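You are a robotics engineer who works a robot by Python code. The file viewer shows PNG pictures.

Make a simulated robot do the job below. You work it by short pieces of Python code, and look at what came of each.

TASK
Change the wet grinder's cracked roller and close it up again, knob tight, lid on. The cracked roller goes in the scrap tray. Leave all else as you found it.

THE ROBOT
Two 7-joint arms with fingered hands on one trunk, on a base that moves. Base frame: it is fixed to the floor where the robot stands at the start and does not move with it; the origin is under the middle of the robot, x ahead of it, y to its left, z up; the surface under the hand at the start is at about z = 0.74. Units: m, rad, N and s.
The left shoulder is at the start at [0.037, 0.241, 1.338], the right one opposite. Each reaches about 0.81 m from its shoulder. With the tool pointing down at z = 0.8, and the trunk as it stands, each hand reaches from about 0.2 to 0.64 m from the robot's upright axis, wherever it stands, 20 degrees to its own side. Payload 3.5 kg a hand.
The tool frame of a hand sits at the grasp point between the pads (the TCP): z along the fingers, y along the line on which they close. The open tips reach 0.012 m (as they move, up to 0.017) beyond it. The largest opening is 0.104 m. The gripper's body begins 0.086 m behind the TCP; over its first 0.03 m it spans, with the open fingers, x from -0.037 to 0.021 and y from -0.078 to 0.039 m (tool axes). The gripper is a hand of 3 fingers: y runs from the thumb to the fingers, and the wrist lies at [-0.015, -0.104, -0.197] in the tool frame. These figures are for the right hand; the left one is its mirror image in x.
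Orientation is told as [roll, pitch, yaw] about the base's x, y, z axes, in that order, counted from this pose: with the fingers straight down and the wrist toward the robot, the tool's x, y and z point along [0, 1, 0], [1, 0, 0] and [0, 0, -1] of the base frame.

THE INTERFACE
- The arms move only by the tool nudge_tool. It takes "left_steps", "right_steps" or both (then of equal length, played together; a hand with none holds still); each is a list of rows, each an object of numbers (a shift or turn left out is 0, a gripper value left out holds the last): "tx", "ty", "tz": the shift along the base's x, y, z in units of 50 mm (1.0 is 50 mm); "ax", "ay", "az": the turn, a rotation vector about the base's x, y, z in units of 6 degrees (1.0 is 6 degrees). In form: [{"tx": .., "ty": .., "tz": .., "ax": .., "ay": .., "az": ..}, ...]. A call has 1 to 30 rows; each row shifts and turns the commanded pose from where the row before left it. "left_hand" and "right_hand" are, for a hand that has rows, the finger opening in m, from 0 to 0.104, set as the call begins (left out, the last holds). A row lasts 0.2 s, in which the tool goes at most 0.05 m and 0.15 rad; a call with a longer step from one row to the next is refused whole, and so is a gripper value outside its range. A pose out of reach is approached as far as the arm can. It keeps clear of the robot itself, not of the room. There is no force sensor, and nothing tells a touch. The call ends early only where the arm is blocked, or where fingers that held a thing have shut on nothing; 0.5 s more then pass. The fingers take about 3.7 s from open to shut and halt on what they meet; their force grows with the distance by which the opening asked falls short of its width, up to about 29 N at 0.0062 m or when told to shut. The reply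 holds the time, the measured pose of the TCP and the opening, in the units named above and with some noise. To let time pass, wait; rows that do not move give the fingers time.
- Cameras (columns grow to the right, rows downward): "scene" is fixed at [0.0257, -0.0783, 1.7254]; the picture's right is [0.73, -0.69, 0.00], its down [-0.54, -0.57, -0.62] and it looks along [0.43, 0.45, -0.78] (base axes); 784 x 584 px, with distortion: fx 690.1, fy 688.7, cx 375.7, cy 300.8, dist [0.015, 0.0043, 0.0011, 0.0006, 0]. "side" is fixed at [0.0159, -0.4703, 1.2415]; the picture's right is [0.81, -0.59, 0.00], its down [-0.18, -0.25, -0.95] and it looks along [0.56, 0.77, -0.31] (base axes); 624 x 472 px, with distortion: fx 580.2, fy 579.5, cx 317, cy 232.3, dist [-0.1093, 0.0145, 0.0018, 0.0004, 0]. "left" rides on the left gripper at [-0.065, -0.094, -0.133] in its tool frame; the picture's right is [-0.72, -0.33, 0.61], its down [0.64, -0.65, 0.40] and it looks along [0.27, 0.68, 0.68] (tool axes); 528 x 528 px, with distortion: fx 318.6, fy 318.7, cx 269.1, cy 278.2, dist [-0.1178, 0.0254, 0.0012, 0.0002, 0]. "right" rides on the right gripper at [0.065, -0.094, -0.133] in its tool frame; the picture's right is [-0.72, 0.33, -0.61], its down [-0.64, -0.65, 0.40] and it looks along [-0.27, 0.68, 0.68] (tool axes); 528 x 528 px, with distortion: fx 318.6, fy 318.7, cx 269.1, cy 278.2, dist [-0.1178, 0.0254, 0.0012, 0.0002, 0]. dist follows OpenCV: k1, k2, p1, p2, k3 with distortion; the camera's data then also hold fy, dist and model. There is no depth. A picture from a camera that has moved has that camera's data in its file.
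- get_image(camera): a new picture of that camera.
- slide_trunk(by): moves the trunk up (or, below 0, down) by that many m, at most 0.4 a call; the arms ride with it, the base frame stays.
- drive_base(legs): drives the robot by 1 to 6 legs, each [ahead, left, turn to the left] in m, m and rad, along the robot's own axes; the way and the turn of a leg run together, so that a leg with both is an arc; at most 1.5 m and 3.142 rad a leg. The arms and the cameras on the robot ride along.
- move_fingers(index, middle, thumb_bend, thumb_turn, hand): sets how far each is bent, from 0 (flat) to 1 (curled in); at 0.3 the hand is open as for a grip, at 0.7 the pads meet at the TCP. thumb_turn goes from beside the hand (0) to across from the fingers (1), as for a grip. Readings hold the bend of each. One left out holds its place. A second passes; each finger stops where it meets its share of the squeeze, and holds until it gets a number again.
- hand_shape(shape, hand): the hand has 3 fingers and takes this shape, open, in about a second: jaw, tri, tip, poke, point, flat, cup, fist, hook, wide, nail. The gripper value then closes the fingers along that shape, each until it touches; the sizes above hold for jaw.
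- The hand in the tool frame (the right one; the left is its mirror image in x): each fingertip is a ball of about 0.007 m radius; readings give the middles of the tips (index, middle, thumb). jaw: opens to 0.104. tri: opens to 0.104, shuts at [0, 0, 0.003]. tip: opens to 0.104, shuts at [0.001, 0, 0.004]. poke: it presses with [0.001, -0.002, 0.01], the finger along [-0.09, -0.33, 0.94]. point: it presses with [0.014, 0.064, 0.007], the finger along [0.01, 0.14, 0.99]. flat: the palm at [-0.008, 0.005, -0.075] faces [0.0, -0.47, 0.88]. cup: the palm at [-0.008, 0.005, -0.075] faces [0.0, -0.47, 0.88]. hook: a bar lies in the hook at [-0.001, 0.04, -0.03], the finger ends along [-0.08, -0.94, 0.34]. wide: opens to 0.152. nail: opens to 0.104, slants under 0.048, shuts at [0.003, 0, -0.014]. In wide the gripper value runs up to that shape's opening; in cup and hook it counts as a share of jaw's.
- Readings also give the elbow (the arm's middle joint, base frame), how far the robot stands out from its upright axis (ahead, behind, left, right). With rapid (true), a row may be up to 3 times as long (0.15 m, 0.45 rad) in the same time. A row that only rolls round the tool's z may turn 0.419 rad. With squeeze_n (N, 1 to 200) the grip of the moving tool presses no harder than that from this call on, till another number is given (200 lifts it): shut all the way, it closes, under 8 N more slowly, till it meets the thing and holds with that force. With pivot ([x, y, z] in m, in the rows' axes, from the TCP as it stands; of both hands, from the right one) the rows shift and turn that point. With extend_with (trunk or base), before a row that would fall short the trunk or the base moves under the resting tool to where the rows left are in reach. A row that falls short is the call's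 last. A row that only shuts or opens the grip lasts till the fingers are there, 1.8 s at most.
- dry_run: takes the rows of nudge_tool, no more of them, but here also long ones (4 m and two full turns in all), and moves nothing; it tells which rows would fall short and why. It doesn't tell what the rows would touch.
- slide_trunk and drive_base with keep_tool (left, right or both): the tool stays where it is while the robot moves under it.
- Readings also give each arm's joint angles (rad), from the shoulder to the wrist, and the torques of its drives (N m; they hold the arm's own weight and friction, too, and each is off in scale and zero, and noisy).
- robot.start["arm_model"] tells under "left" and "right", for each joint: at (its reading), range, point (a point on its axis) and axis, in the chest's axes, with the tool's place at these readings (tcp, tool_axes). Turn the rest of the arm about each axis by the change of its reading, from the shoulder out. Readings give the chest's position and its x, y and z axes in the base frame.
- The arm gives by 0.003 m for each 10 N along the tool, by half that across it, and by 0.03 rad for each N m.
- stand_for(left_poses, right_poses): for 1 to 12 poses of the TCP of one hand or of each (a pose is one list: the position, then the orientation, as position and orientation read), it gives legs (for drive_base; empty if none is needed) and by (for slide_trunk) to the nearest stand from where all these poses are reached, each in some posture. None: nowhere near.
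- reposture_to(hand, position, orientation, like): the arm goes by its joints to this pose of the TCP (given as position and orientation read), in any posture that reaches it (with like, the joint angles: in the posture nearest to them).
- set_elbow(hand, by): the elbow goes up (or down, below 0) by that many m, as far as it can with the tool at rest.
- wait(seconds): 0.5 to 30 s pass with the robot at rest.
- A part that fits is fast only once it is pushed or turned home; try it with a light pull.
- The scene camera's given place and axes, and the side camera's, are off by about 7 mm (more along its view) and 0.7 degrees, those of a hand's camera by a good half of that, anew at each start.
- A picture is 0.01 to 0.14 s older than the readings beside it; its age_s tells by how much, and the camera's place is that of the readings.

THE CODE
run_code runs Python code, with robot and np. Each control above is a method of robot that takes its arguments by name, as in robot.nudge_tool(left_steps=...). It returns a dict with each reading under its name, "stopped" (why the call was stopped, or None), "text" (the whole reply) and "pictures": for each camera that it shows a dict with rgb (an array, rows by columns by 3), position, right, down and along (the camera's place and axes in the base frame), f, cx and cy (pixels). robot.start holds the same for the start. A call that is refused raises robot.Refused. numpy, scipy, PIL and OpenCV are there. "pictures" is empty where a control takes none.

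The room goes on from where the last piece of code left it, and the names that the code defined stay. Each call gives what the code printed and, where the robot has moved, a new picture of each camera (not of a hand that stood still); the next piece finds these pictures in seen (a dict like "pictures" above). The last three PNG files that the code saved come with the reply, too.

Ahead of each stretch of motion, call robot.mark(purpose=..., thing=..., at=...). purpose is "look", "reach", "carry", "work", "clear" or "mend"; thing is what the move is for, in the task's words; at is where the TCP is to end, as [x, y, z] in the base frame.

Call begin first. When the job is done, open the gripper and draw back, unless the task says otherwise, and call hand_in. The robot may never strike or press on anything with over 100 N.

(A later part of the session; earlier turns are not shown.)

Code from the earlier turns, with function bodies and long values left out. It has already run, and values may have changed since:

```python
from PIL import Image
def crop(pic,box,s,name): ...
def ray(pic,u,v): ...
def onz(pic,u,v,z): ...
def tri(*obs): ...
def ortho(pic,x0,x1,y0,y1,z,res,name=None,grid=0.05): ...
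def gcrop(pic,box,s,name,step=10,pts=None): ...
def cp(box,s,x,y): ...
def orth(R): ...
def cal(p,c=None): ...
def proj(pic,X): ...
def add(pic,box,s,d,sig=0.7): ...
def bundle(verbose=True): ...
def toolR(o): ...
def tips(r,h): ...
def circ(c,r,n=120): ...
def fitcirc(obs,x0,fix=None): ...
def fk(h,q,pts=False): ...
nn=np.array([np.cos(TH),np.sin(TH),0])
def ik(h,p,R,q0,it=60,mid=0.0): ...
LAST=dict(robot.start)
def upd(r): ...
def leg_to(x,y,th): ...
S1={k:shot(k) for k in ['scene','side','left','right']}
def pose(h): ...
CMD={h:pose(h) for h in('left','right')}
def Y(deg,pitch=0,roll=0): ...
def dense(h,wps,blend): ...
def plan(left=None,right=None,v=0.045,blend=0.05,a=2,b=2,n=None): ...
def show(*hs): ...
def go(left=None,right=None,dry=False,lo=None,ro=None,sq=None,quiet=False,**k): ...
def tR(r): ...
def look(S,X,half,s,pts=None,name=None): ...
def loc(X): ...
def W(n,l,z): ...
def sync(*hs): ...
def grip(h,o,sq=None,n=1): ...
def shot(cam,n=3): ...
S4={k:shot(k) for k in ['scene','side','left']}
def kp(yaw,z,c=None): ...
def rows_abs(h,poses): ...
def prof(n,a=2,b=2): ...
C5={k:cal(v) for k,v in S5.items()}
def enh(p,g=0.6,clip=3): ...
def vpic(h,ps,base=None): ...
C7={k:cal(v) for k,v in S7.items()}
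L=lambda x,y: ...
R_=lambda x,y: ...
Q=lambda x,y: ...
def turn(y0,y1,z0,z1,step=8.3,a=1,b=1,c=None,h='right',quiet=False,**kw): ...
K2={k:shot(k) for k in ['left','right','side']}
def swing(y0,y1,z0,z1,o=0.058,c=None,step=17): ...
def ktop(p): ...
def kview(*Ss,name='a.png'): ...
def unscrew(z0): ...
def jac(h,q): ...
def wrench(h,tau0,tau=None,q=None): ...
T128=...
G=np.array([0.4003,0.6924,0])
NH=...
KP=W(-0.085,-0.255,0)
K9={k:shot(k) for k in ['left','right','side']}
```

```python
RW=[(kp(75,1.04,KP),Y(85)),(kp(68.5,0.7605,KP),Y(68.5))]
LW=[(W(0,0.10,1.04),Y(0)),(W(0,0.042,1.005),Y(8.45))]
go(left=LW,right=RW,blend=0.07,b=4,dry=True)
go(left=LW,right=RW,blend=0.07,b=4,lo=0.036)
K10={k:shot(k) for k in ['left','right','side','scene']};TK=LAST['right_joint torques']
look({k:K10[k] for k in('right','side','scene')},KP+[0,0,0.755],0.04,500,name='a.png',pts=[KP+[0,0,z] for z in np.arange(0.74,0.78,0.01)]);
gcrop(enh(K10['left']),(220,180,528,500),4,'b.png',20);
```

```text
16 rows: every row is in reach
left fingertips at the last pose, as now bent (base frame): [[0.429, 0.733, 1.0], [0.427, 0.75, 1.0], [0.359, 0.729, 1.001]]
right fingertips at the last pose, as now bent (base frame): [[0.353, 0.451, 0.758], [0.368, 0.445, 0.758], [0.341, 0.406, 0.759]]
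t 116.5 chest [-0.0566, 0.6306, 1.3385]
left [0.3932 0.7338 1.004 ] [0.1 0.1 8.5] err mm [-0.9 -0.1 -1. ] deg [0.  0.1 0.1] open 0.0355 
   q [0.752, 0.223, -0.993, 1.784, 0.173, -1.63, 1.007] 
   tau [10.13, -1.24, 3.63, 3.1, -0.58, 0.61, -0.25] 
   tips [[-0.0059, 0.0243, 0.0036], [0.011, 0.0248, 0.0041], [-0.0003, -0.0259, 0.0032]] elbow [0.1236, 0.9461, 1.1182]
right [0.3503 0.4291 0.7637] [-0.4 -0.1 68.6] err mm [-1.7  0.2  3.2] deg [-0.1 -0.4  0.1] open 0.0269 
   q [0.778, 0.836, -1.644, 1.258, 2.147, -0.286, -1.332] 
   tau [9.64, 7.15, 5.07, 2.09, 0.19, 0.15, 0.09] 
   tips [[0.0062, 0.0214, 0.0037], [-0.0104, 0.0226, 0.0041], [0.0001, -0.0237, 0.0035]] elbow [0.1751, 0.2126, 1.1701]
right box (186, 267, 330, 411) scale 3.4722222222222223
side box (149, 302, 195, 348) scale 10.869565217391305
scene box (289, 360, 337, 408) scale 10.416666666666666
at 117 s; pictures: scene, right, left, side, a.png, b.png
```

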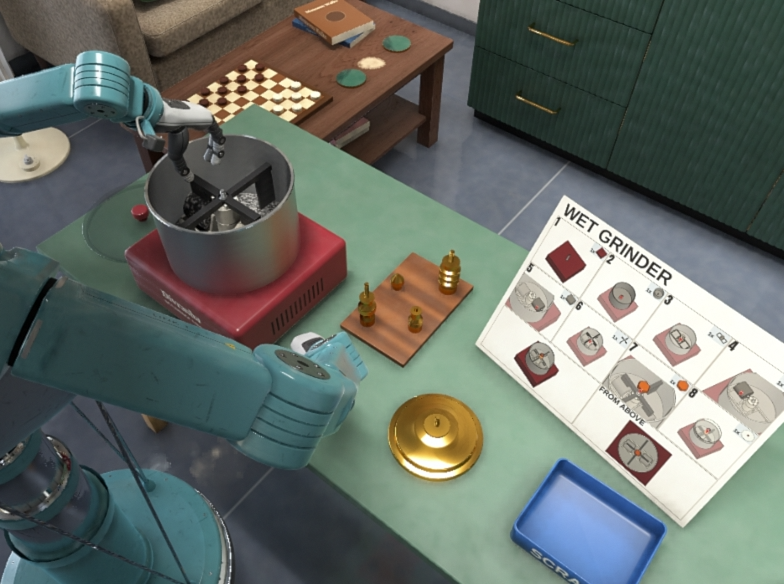

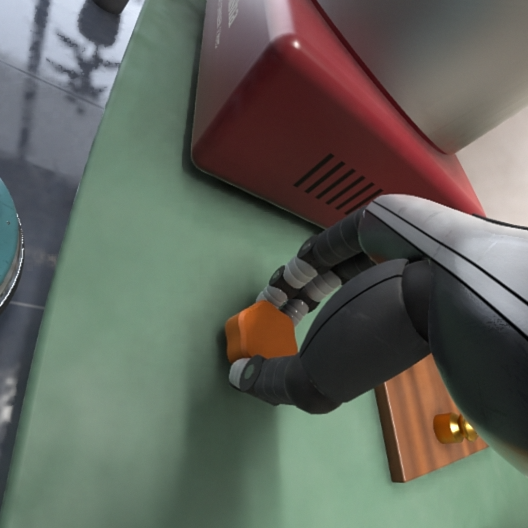

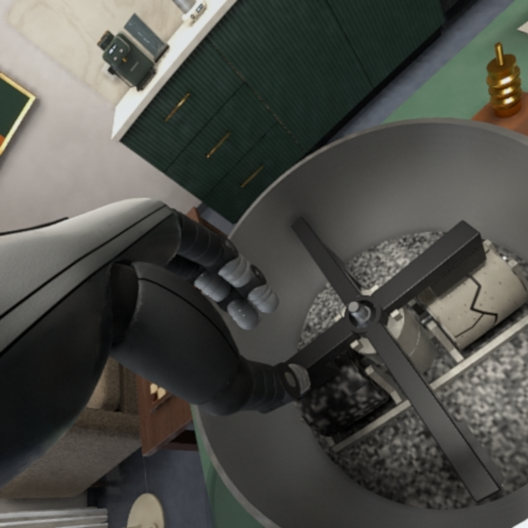

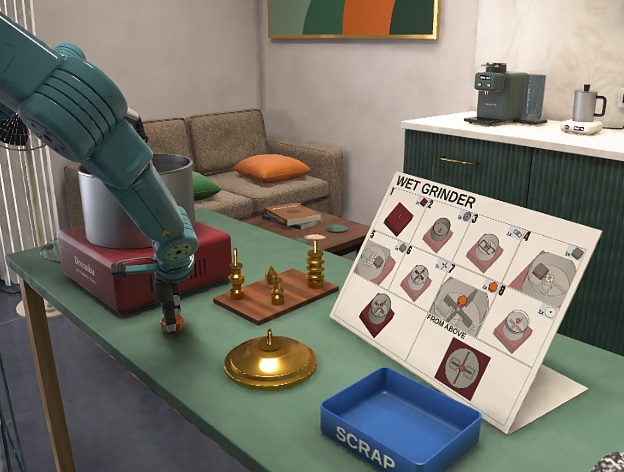

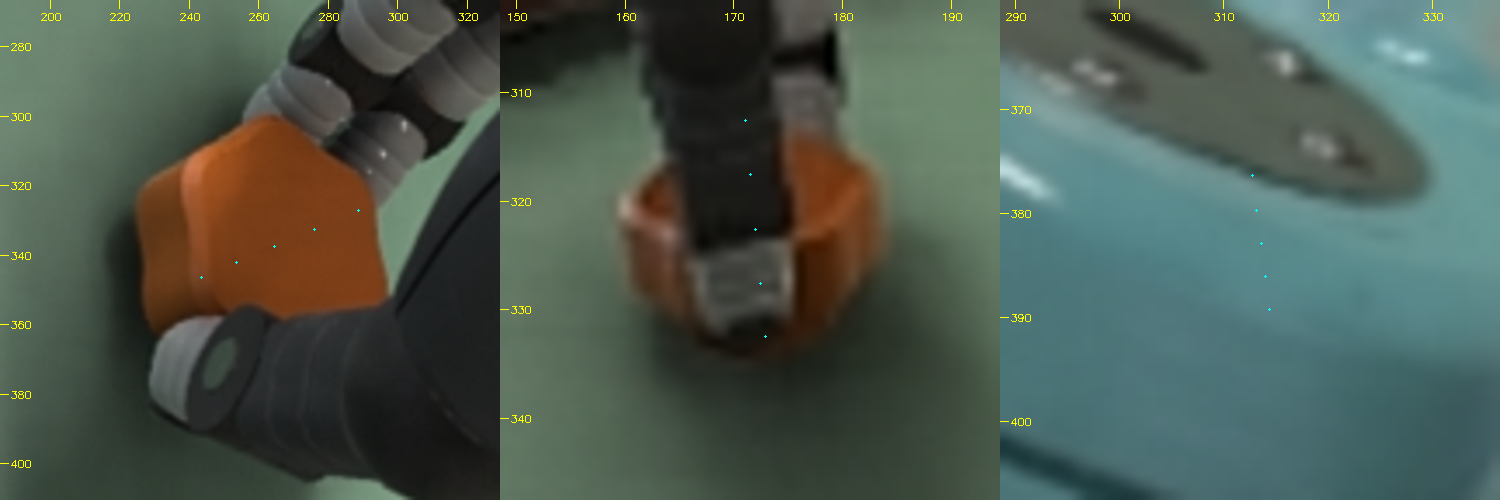

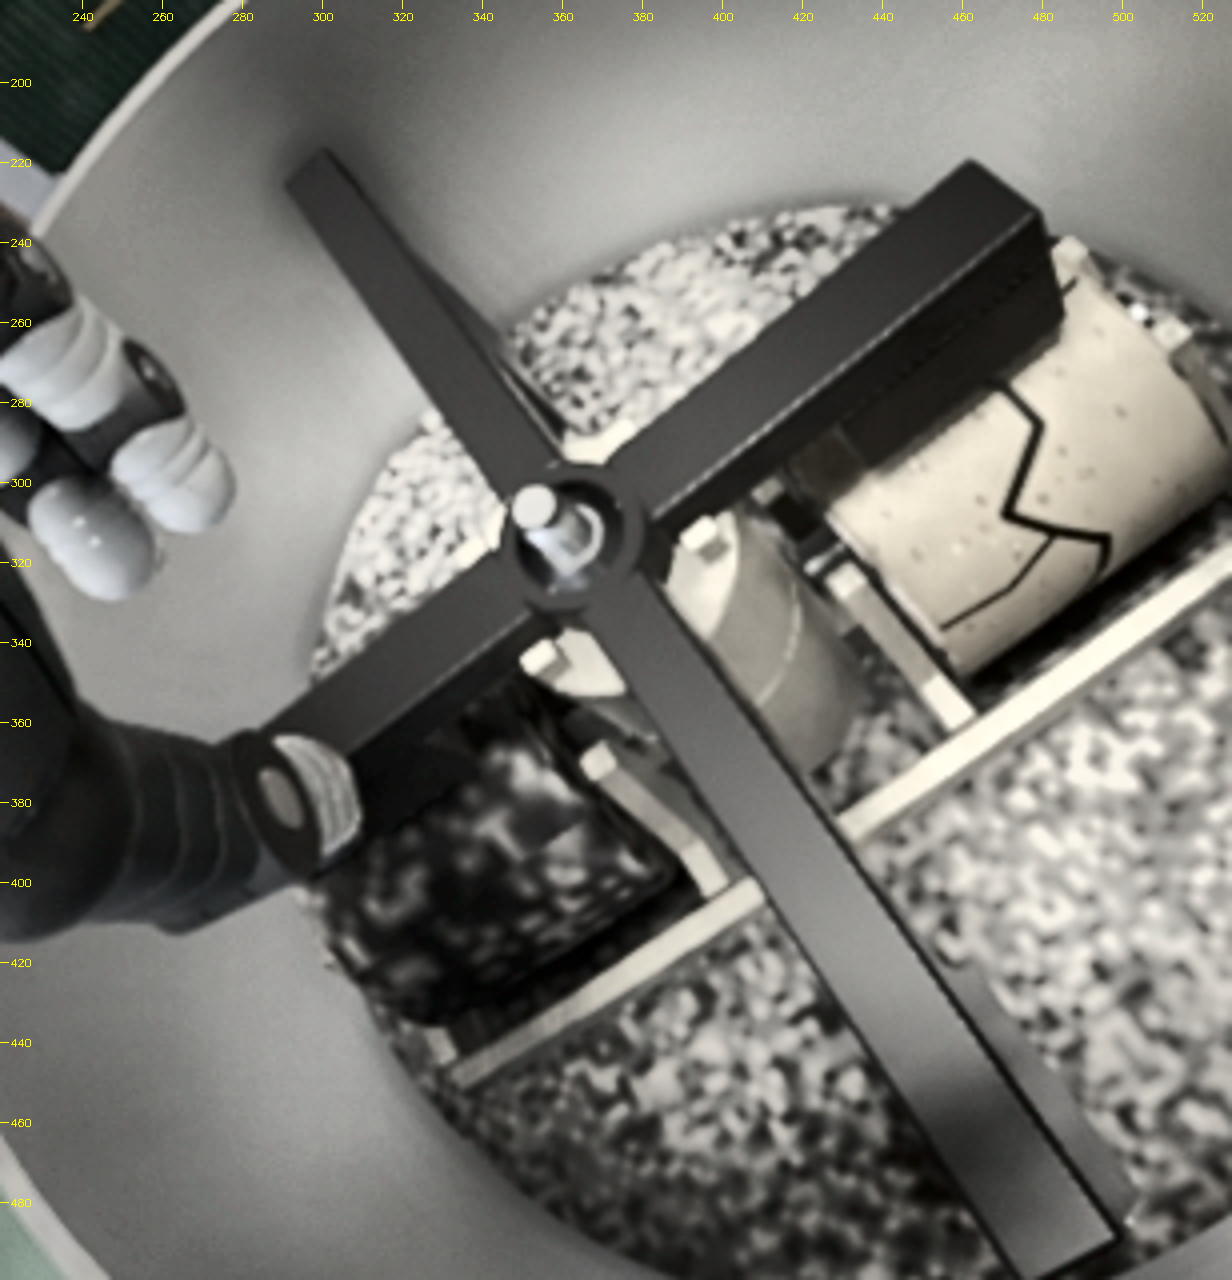

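```python
LOG=[]
def upd(r):
    for k,v in r.items():
        if k!='pictures': LAST[k]=v
    LOG.append(dict(LAST))
    if r.get('stopped'): print('STOPPED:',r['stopped'])
    return r
sync();KNOB_PUT=CMD['right']
robot.mark(purpose='clear',thing='knob',at=list(map(float,CMD['right'][0]+[0,0,0.1])))
grip('right',0.056);print(wrench('right',LAST['right_joint torques'],TK))
K11={k:shot(k) for k in ['right','side']}
robot.mark(purpose='reach',thing='cross that holds the rollers down',at=list(map(float,W(0,0.043,0.962))))
go(left=[(W(0,0.043,0.962),None)],right=[(CMD['right'][0]+[0,0,0.08],None)],v=0.025,a=2,b=2)
X0={k:shot(k) for k in ['left','right','scene']};TX0=LAST['left_joint torques']
Image.fromarray(np.hstack([gcrop(S['right'],(210,285,320,395),5,None) for S in(K10,K11)])).save('b.png')
look({k:X0[k] for k in('left','scene')},W(0,0.03,0.96),0.06,700,name='a.png');
```

```text
sync left [0.3948 0.7342 1.0043] [ 0.7  0.2 -0.7]
sync right [0.3502 0.4281 0.7625] [-1.8 -0.8  2. ]
t 117.9
right [0.3503 0.4292 0.7638] [-0.4 -0.1 68.6] err mm [0.1 1.1 1.3] deg [-0.1 -0.4  0.1] open 0.056 
   q [0.78, 0.838, -1.646, 1.262, 2.145, -0.284, -1.328] 
   tau [9.42, 6.69, 5.33, 1.7, 0.27, 0.07, 0.07] 
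   tips [[0.0064, 0.0351, 0.0037], [-0.011, 0.0347, 0.0043], [-0.0002, -0.0358, 0.0029]] elbow [0.1763, 0.2139, 1.1694]
[-0.61 -0.18  0.75 -0.05 -0.12 -0.09]
t 119.6 chest [-0.0563, 0.6308, 1.3377]
left [0.3939 0.7358 0.9627] [0.1 0.1 8.5] err mm [-0.1  0.9  0.7] deg [0.  0.1 0.1] open 0.0355 
   q [0.695, 0.232, -1.021, 1.709, 0.122, -1.513, 1.023] 
   tau [9.23, -0.56, 3.72, 3.51, -0.61, 0.59, -0.21] 
   tips [[-0.0059, 0.0243, 0.0036], [0.011, 0.0248, 0.0041], [-0.0003, -0.0259, 0.0032]] elbow [0.1139, 0.9492, 1.1066]
right [0.3505 0.4288 0.8436] [-0.4 -0.1 68.6] err mm [0.3 0.7 1.1] deg [-0.1 -0.4  0.1] open 0.0567 
   q [1.182, 0.984, -2.035, 1.597, 1.95, -0.187, -0.916] 
   tau [10.09, 4.67, 5.96, 1.56, 0.21, 0.19, 0.09] 
   tips [[0.0064, 0.0351, 0.0037], [-0.011, 0.0347, 0.0043], [-0.0002, -0.0358, 0.0029]] elbow [0.1978, 0.1867, 1.247]
left box (178, 209, 404, 435) scale 3.0973451327433628
scene box (173, 152, 247, 226) scale 9.45945945945946
at 120 s; pictures: scene, right, left, side, b.png, a.png
```

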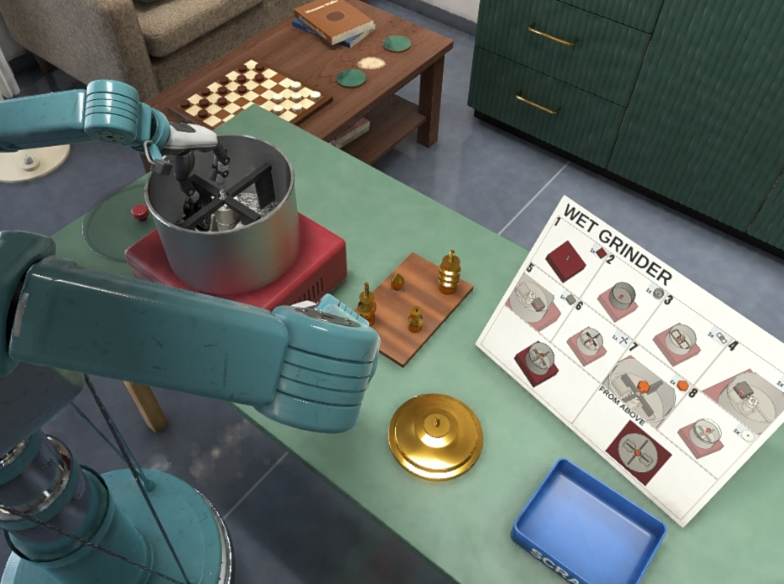

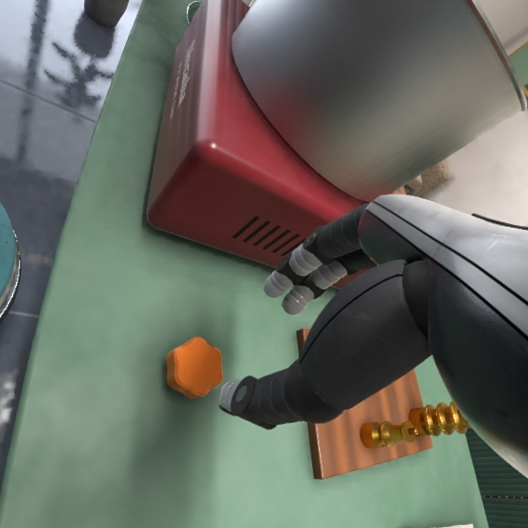

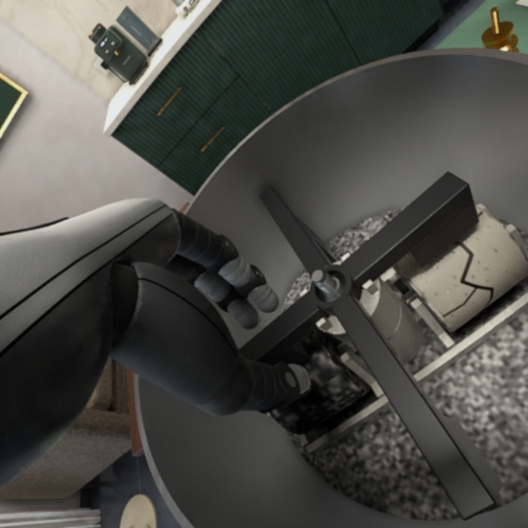

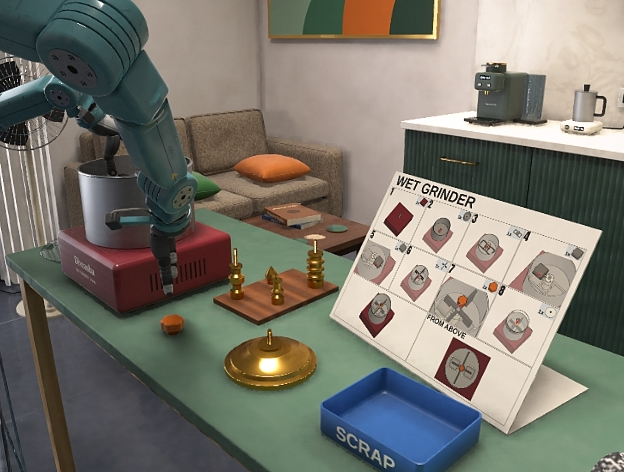

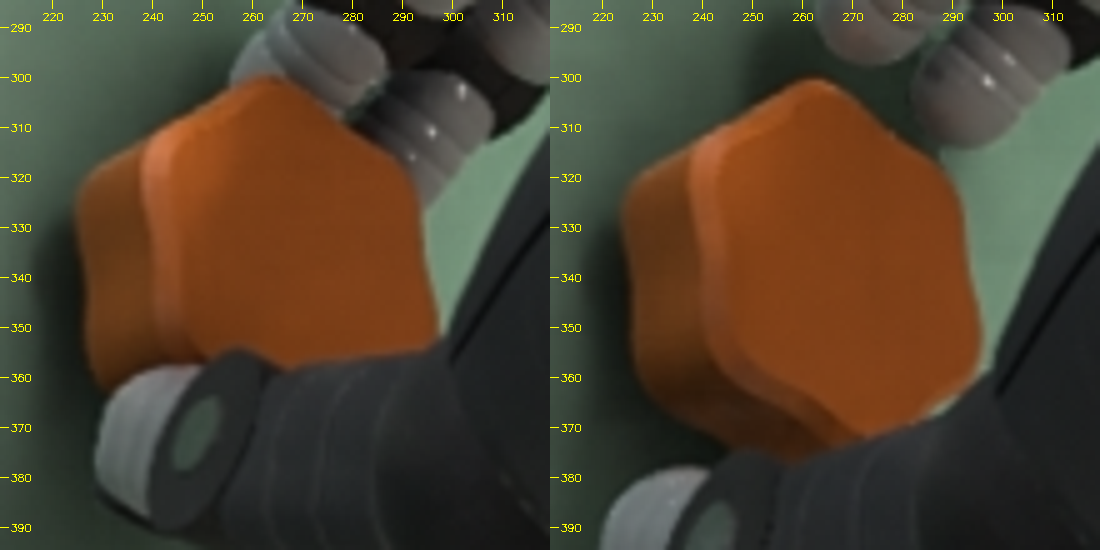

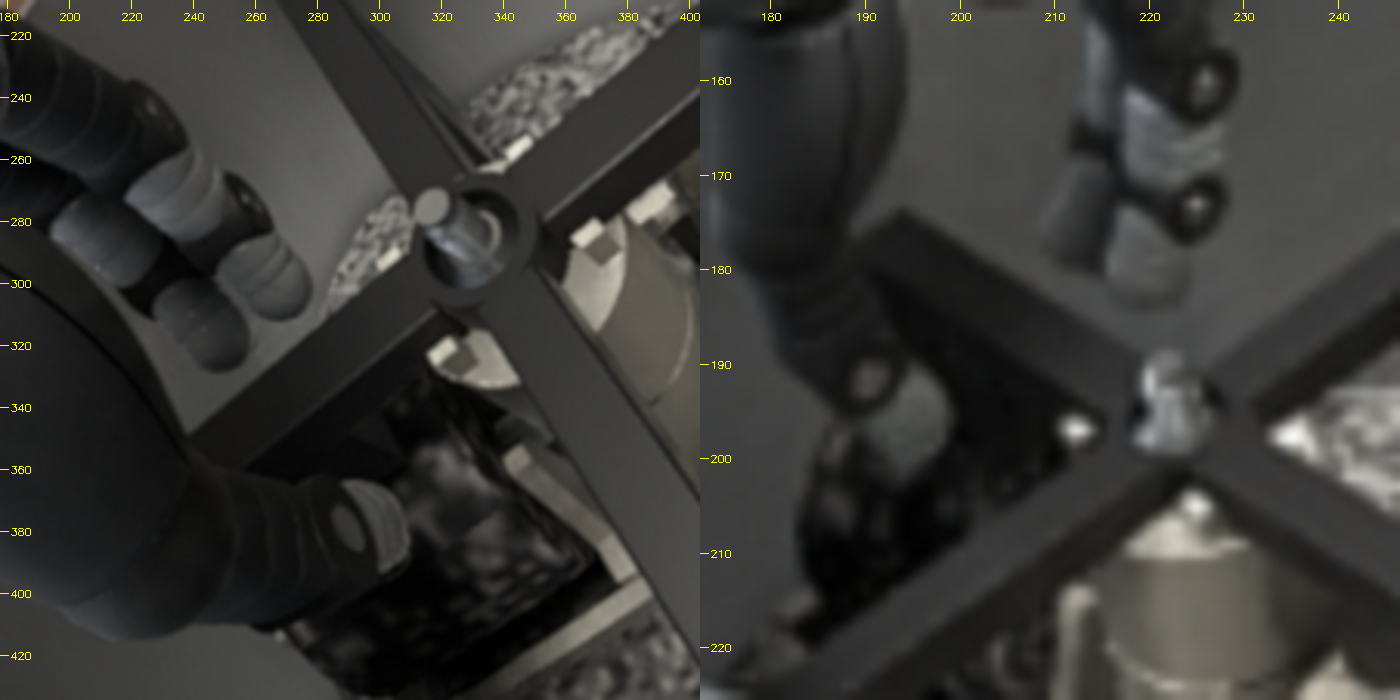

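```python
sync('left');CROSS_ON=CMD['left']
grip('left',0.0,200)
X1={k:shot(k) for k in ['left','scene']};print(wrench('left',TX0))
robot.mark(purpose='carry',thing='cross that holds the rollers down',at=list(map(float,W(0,0.30,1.09))))
go(left=[(CMD['left'][0]+[0,0,0.03],None)],v=0.01,a=2,b=1);print(wrench('left',TX0))
X2={k:shot(k) for k in ['left','scene']}
Image.fromarray(np.hstack([gcrop(enh(S['left']),(230,160,528,528),1.9,None,50) for S in(X0,X1,X2)])).save('b.png')
```

```text
sync left [0.394  0.7349 0.9619] [-0.  -0.  -0.1]
t 121.5
left [0.3936 0.7341 0.963 ] [0.1 0.1 8.1] err mm [-0.4 -0.8  1.1] deg [ 0.1  0.1 -0.3] open 0.0076 
   q [0.695, 0.23, -1.023, 1.71, 0.124, -1.513, 1.023] 
   tau [10.02, -0.36, 4.29, 3.39, -1.1, 0.36, -0.22] 
   tips [[-0.0019, 0.0112, 0.0032], [0.0105, 0.0117, 0.0039], [0.0014, -0.0113, 0.0033]] elbow [0.1108, 0.9426, 1.1062]
[ 0.24  1.28  1.47  0.11 -0.01  0.11]
t 122.9 chest [-0.0567, 0.63, 1.3401]
left [0.3932 0.7353 0.9918] [ 0.2 -0.1  8.4] err mm [-0.8  0.4 -0.1] deg [ 0.2 -0.  -0. ] open 0.0064 
   q [0.737, 0.232, -1.007, 1.765, 0.162, -1.592, 1.016] 
   tau [10.61, -1.49, 4.02, 3.89, -0.66, 0.5, -0.17] 
   tips [[-0.0068, 0.0113, 0.003], [0.0122, 0.0114, 0.004], [0.0002, -0.0109, 0.0032]] elbow [0.1205, 0.9476, 1.115]
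[-0.85 -0.26  2.71  0.1   0.1   0.12]
at 123 s; pictures: scene, left, side, b.png
```

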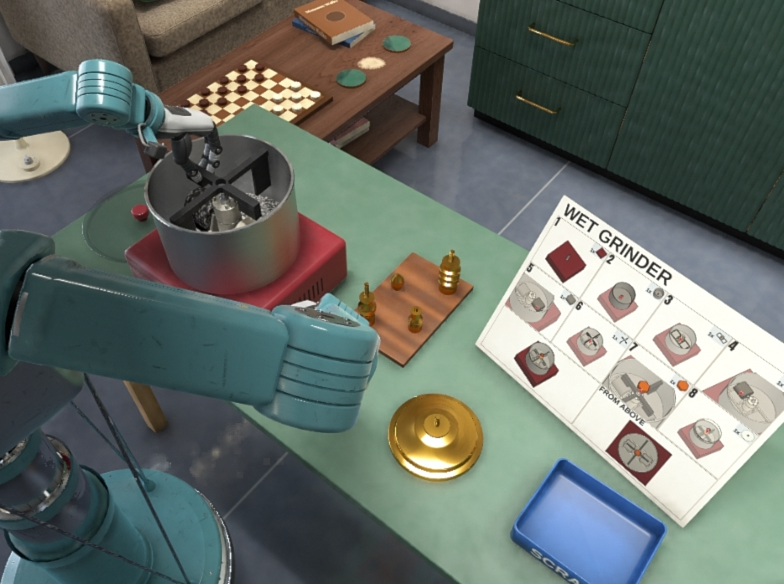

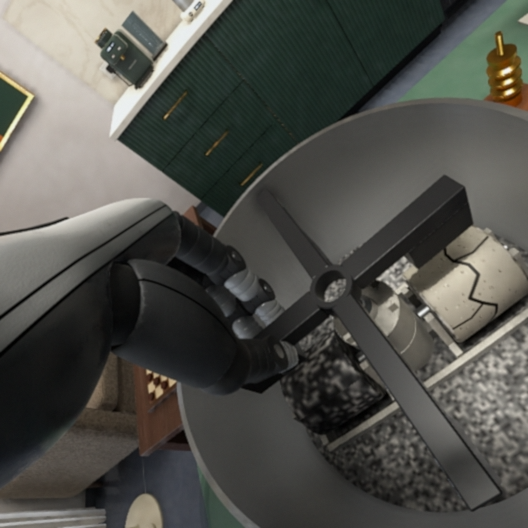

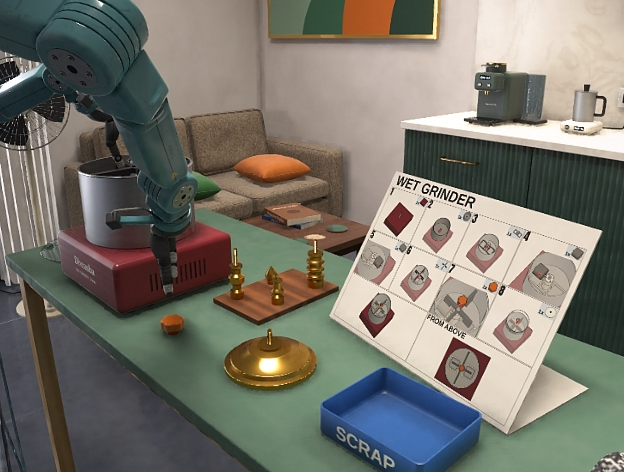

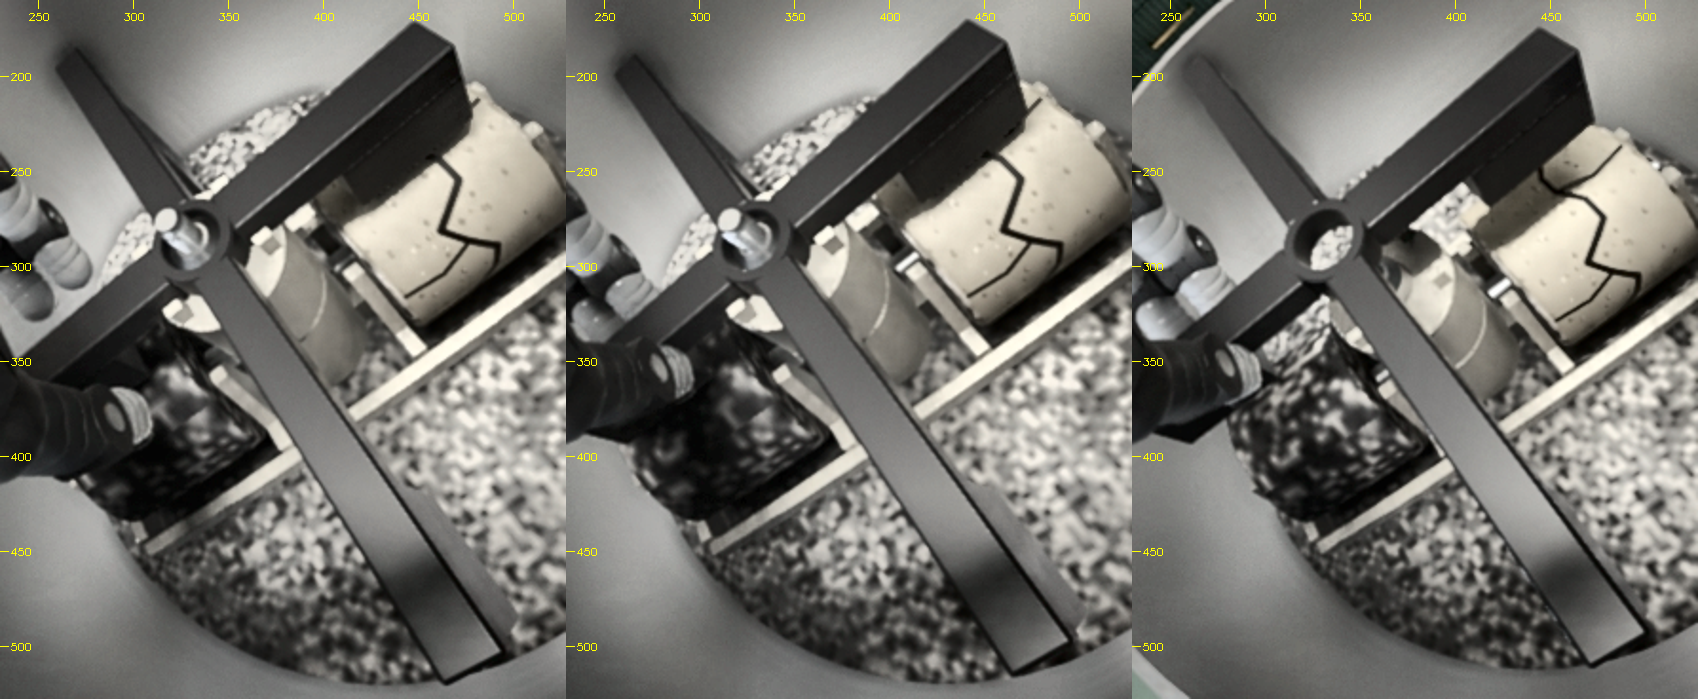

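```python
A=lambda x,y:(C7['right'],*cp((10,170),3.6,x,y));B=lambda x,y:(C5['right'],*cp((10,170),3.6,x,y));D=lambda x,y:(cal(K10['left']),*cp((220,180),4,x,y))
for n,o in dict(Lfar=[A(88,765),B(78,795),R_(355,340)],Lnear=[A(268,1183),B(233,1155),R_(160,590),L(447,1197),D(459,1086)],pin=[A(180,985),B(158,985),R_(265,442)],
  lugRin=[D(846,578),L(662,524)],junc=[D(955,712),L(805,628)],lugLo=[A(238,1022),B(205,1020),R_(262,472)]).items():
    X,e=tri(*o);print(n,loc(X),e)
def ringl(l,r,zc,n0=0,k=60): 
    a=np.linspace(0,2*np.pi,k,endpoint=False);return np.array([W(n0+r*np.cos(t),l,zc+r*np.sin(t)) for t in a])
def seg(a,b,k=20): return np.linspace(a,b,k)
def model(zc=0.892,r=0.029,l0=0.034,l1=0.083):
    return np.vstack([ringl(s*l,r,zc) for s in(-1,1) for l in(l0,l1)]+[seg(W(0,-0.093,zc),W(0,0.093,zc),32)])
def ov(ps,pts,X,half,s,name):
    ims=[look({'c':enh(p)},X,half,s,pts=pts) for p in ps];k=(len(ims)+1)//2
    Image.fromarray(np.vstack([np.hstack(ims[:k]),np.hstack(ims[k:])]) if len(ims)>3 else np.hstack(ims)).save(name)
ov([K2['right'],K9['right'],X2['left'],S4['left']],model(),W(0,-0.055,0.895),0.06,700,'a.png')
```

```text
Lfar [0.0374 0.0922 0.8794] [0.0011, 0.0007, 0.0017]
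Lnear [-0.0367  0.0928  0.8839] [0.0013, 0.0008, 0.0024, 0.0006, 0.0003]
pin [-0.001   0.0947  0.9036] [0.0011, 0.0003, 0.0013]
lugRin [-0.0234 -0.0259  0.9488] [0.0, 0.0]
junc [-0.0439 -0.0253  0.9357] [0.0005, 0.0005]
lugLo [-0.0091  0.0914  0.9145] [0.0008, 0.0005, 0.0012]
c box (23, 306, 221, 504) scale 3.5353535353535355
c box (19, 328, 185, 494) scale 4.216867469879518
c box (366, 199, 546, 379) scale 3.888888888888889
c box (349, 270, 483, 404) scale 5.223880597014926
at 123 s; pictures: a.png
```

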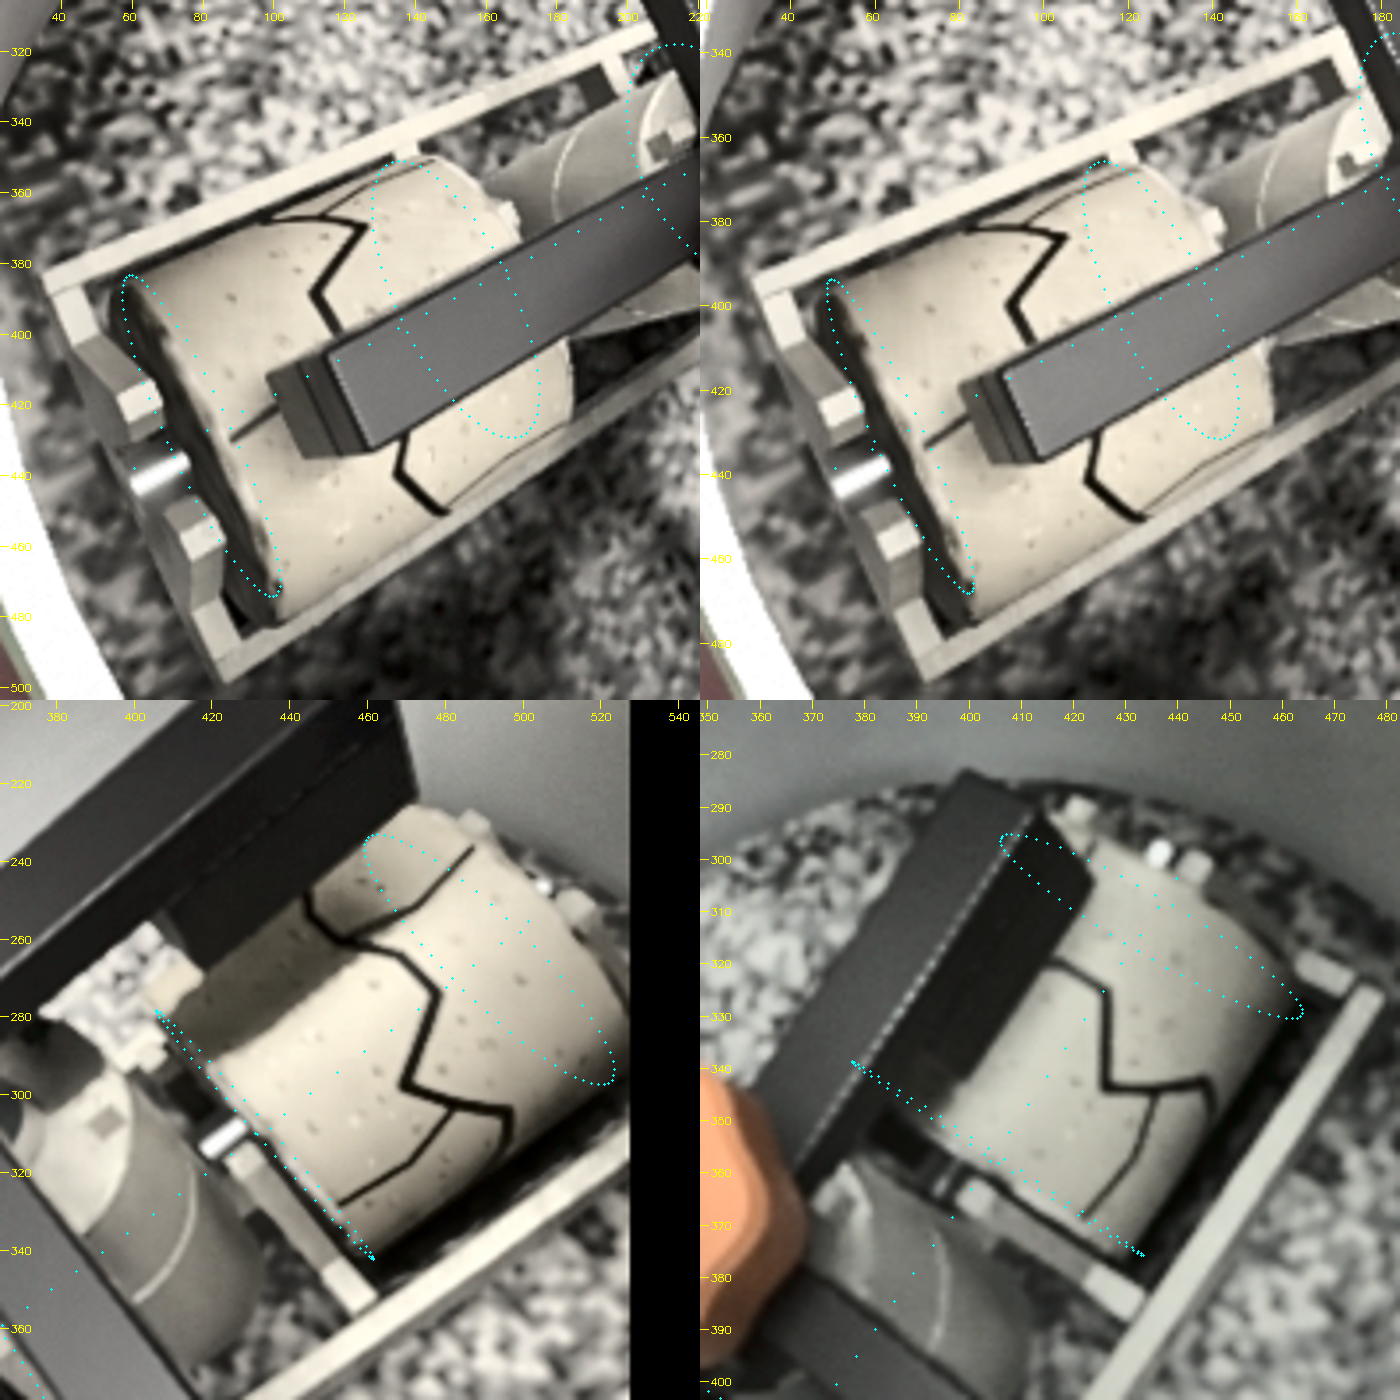

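```python
a_=lambda x,y:(cal(K2['right']),*cp((23,306),3.5354,x,y));b_=lambda x,y:(cal(K9['right']),*cp((19,328),4.2169,x-700,y));c_=lambda x,y:(cal(X2['left']),*cp((366,199),3.8889,x,y-700));d_=lambda x,y:(cal(S4['left']),*cp((349,270),5.2239,x-700,y-700))
for n,o in dict(pinO=[a_(136,485),b_(839,488),c_(548,883),d_(1162,848)],cA=[a_(365,228),b_(1065,237),c_(405,1085),d_(1108,1088)],cB=[a_(316,294),b_(1011,306),c_(437,993),d_(1105,990)],cC=[a_(262,219),b_(963,229),c_(510,1112),d_(1205,1082)],
   corner=[a_(42,272),b_(747,275),d_(1385,997)],lug=[a_(138,402),b_(840,412),c_(580,903),d_(1197,867)],junc=[a_(402,145),b_(1123,145),c_(370,1305),d_(1138,1308)]).items():
    X,e=tri(*o);print(n,loc(X),e)
def onn(o,n=0):
    p,d=ray(*o);t=(n-(p-G)@nn)/(d@nn);return loc(p+t*d)
print('inner pin end',onn(c_(205,1148)),'pin root',onn(c_(245,1125)),'outer root',onn(a_(187,462)))
ov([K2['right'],K9['right'],X2['left'],S1['right']],model(0.902,0.029,0.033,0.085),W(0,-0.055,0.895),0.06,600,'a.png')
# drum rim inner edge
p=cal(K2['right']);gcrop(K2['right'],(0,130,430,528),2.6,'b.png',50,pts=proj(p,np.vstack([circ(G+[0,0,0.997],0.112),circ(G+[0,0,0.997],0.116),circ(G+[0,0,0.872],0.112)])));
```

```text
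pinO [ 0.0014 -0.0954  0.9012] [0.0008, 0.0016, 0.0029, 0.0006]
cA [-0.0189 -0.0524  0.9191] [0.0005, 0.0013, 0.0016, 0.0004]
cB [-0.0123 -0.0652  0.924 ] [0.0003, 0.001, 0.0015, 0.0004]
cC [-0.0277 -0.063   0.9058] [0.0003, 0.0006, 0.0014, 0.0009]
corner [-0.0365 -0.093   0.8805] [0.0001, 0.0001, 0.0001]
lug [-0.0098 -0.0922  0.9128] [0.0007, 0.0017, 0.0027, 0.0005]
junc [-0.0322 -0.0266  0.8845] [0.0, 0.0021, 0.0024, 0.0004]
inner pin end [-0.     -0.0242  0.9015] pin root [ 0.     -0.0322  0.8988] outer root [ 0.     -0.0932  0.9423]
c box (23, 306, 221, 504) scale 3.0303030303030303
c box (19, 328, 185, 494) scale 3.6144578313253013
c box (366, 199, 546, 379) scale 3.3333333333333335
c box (131, 395, 225, 489) scale 6.382978723404255
at 123 s; pictures: a.png, b.png
```

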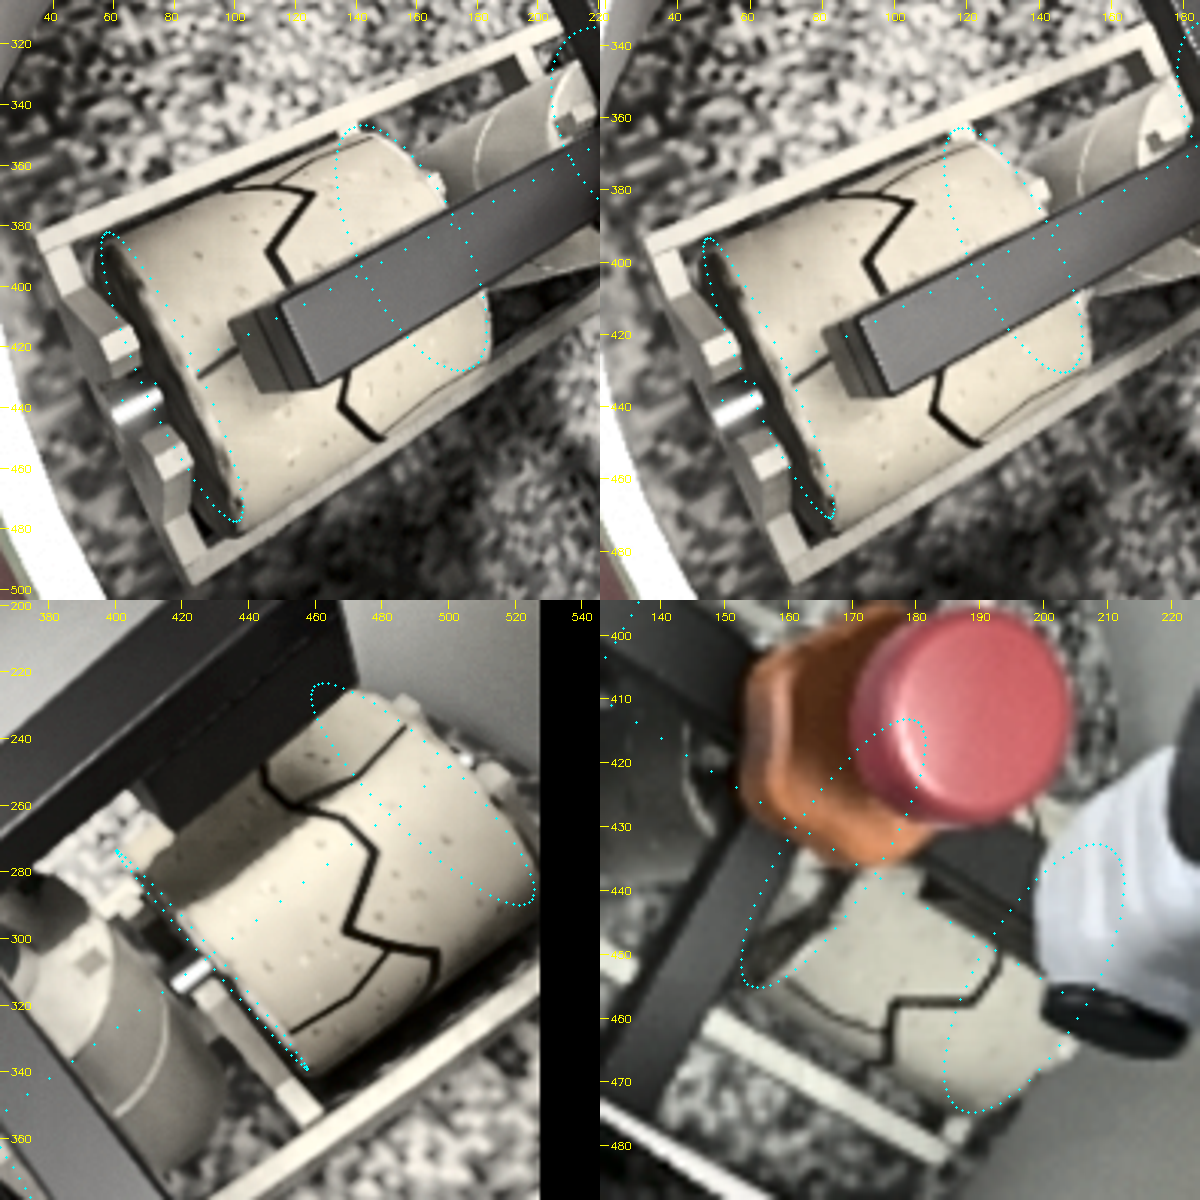

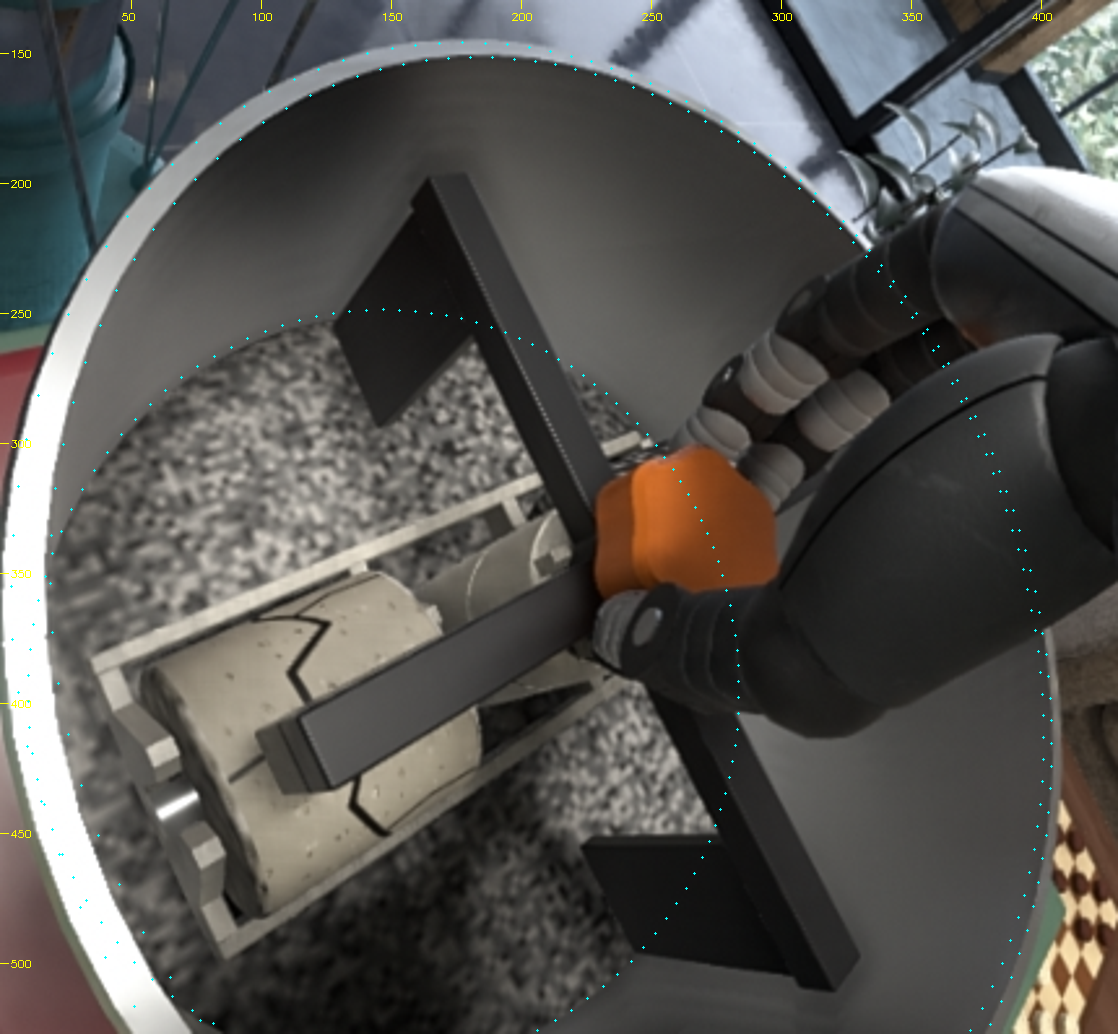

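```python
print('blade bottom',loc(tri(A(428,305),B(388,370),R_(755,330))[0]))
RO=Y(8.45,5,-6)
robot.mark(purpose='reach',thing='cracked roller',at=list(map(float,W(0,-0.055,0.900))))
LHOLD=(np.array([0.36,0.96,1.11]),Y(-35))
LW=[(W(0,0.043,1.11),None),LHOLD]
RW=[(W(-0.05,-0.23,1.05),Y(35,2,-3)),(W(0,-0.055,1.05),RO),(W(0,-0.055,0.965),RO)]
go(left=LW,right=RW,blend=0.04,b=3,dry=True)
print(robot.dry_run(left_steps=rows_abs('left',[(W(0,0.043,1.11),Y(8.45)),LHOLD,LHOLD,LHOLD]),right_steps=rows_abs('right',RW+[(W(0,-0.055,0.9),RO)]))['text'])
go(left=LW,right=RW,blend=0.04,b=3,ro=0.075,v=0.04)
Y0={k:shot(k) for k in ['left','right','side']};TY0=LAST['right_joint torques']
gcrop(enh(Y0['right']),(60,220,340,480),4,'a.png',20,pts=proj(cal(Y0['right']),model(0.898,0.029,0.032,0.087)));
```

```text
blade bottom [0.1052 0.0012 0.8816]
14 rows: every row is in reach
left fingertips at the last pose, as now bent (base frame): [[0.364, 0.948, 1.107], [0.375, 0.964, 1.106], [0.35, 0.966, 1.107]]
right fingertips at the last pose, as now bent (base frame): [[0.442, 0.649, 0.958], [0.444, 0.632, 0.959], [0.373, 0.633, 0.965]]
every row is in reach
left fingertips at the last pose, as now bent (base frame): [[0.365, 0.948, 1.107], [0.376, 0.963, 1.106], [0.351, 0.966, 1.107]]
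right fingertips at the last pose, as now bent (base frame): [[0.441, 0.649, 0.892], [0.444, 0.632, 0.894], [0.373, 0.633, 0.9]]
t 127.3 chest [-0.0567, 0.6301, 1.3397]
left [0.3597 0.9589 1.1105] [  0.3   0.2 -35. ] err mm [-0.3 -1.1  0.5] deg [0.4 0.  0. ] open 0.0065 
   q [0.759, 0.916, -0.51, 1.871, 1.264, -1.349, -0.152] 
   tau [8.91, 5.7, 5.59, 1.98, 0.13, 0.87, -0.16] 
   tips [[-0.0014, 0.0112, 0.0025], [0.0121, 0.0084, 0.0017], [-0.0013, -0.0106, 0.0031]] elbow [0.0378, 1.1235, 1.2053]
right [0.4073 0.6397 0.963 ] [-5.8  5.4  8.8] err mm [-1.1  1.7 -2. ] deg [0.2 0.4 0.3] open 0.076 
   q [0.995, 0.33, -1.342, 1.663, 0.436, -1.525, 1.206] 
   tau [12.46, -0.3, 7.2, 3.63, -0.62, 0.1, 0.11] 
   tips [[0.006, 0.0438, 0.0039], [-0.0108, 0.0442, 0.0038], [0.0003, -0.0464, 0.0026]] elbow [0.2521, 0.3629, 1.1743]
at 127 s; pictures: scene, right, left, side, a.png
```

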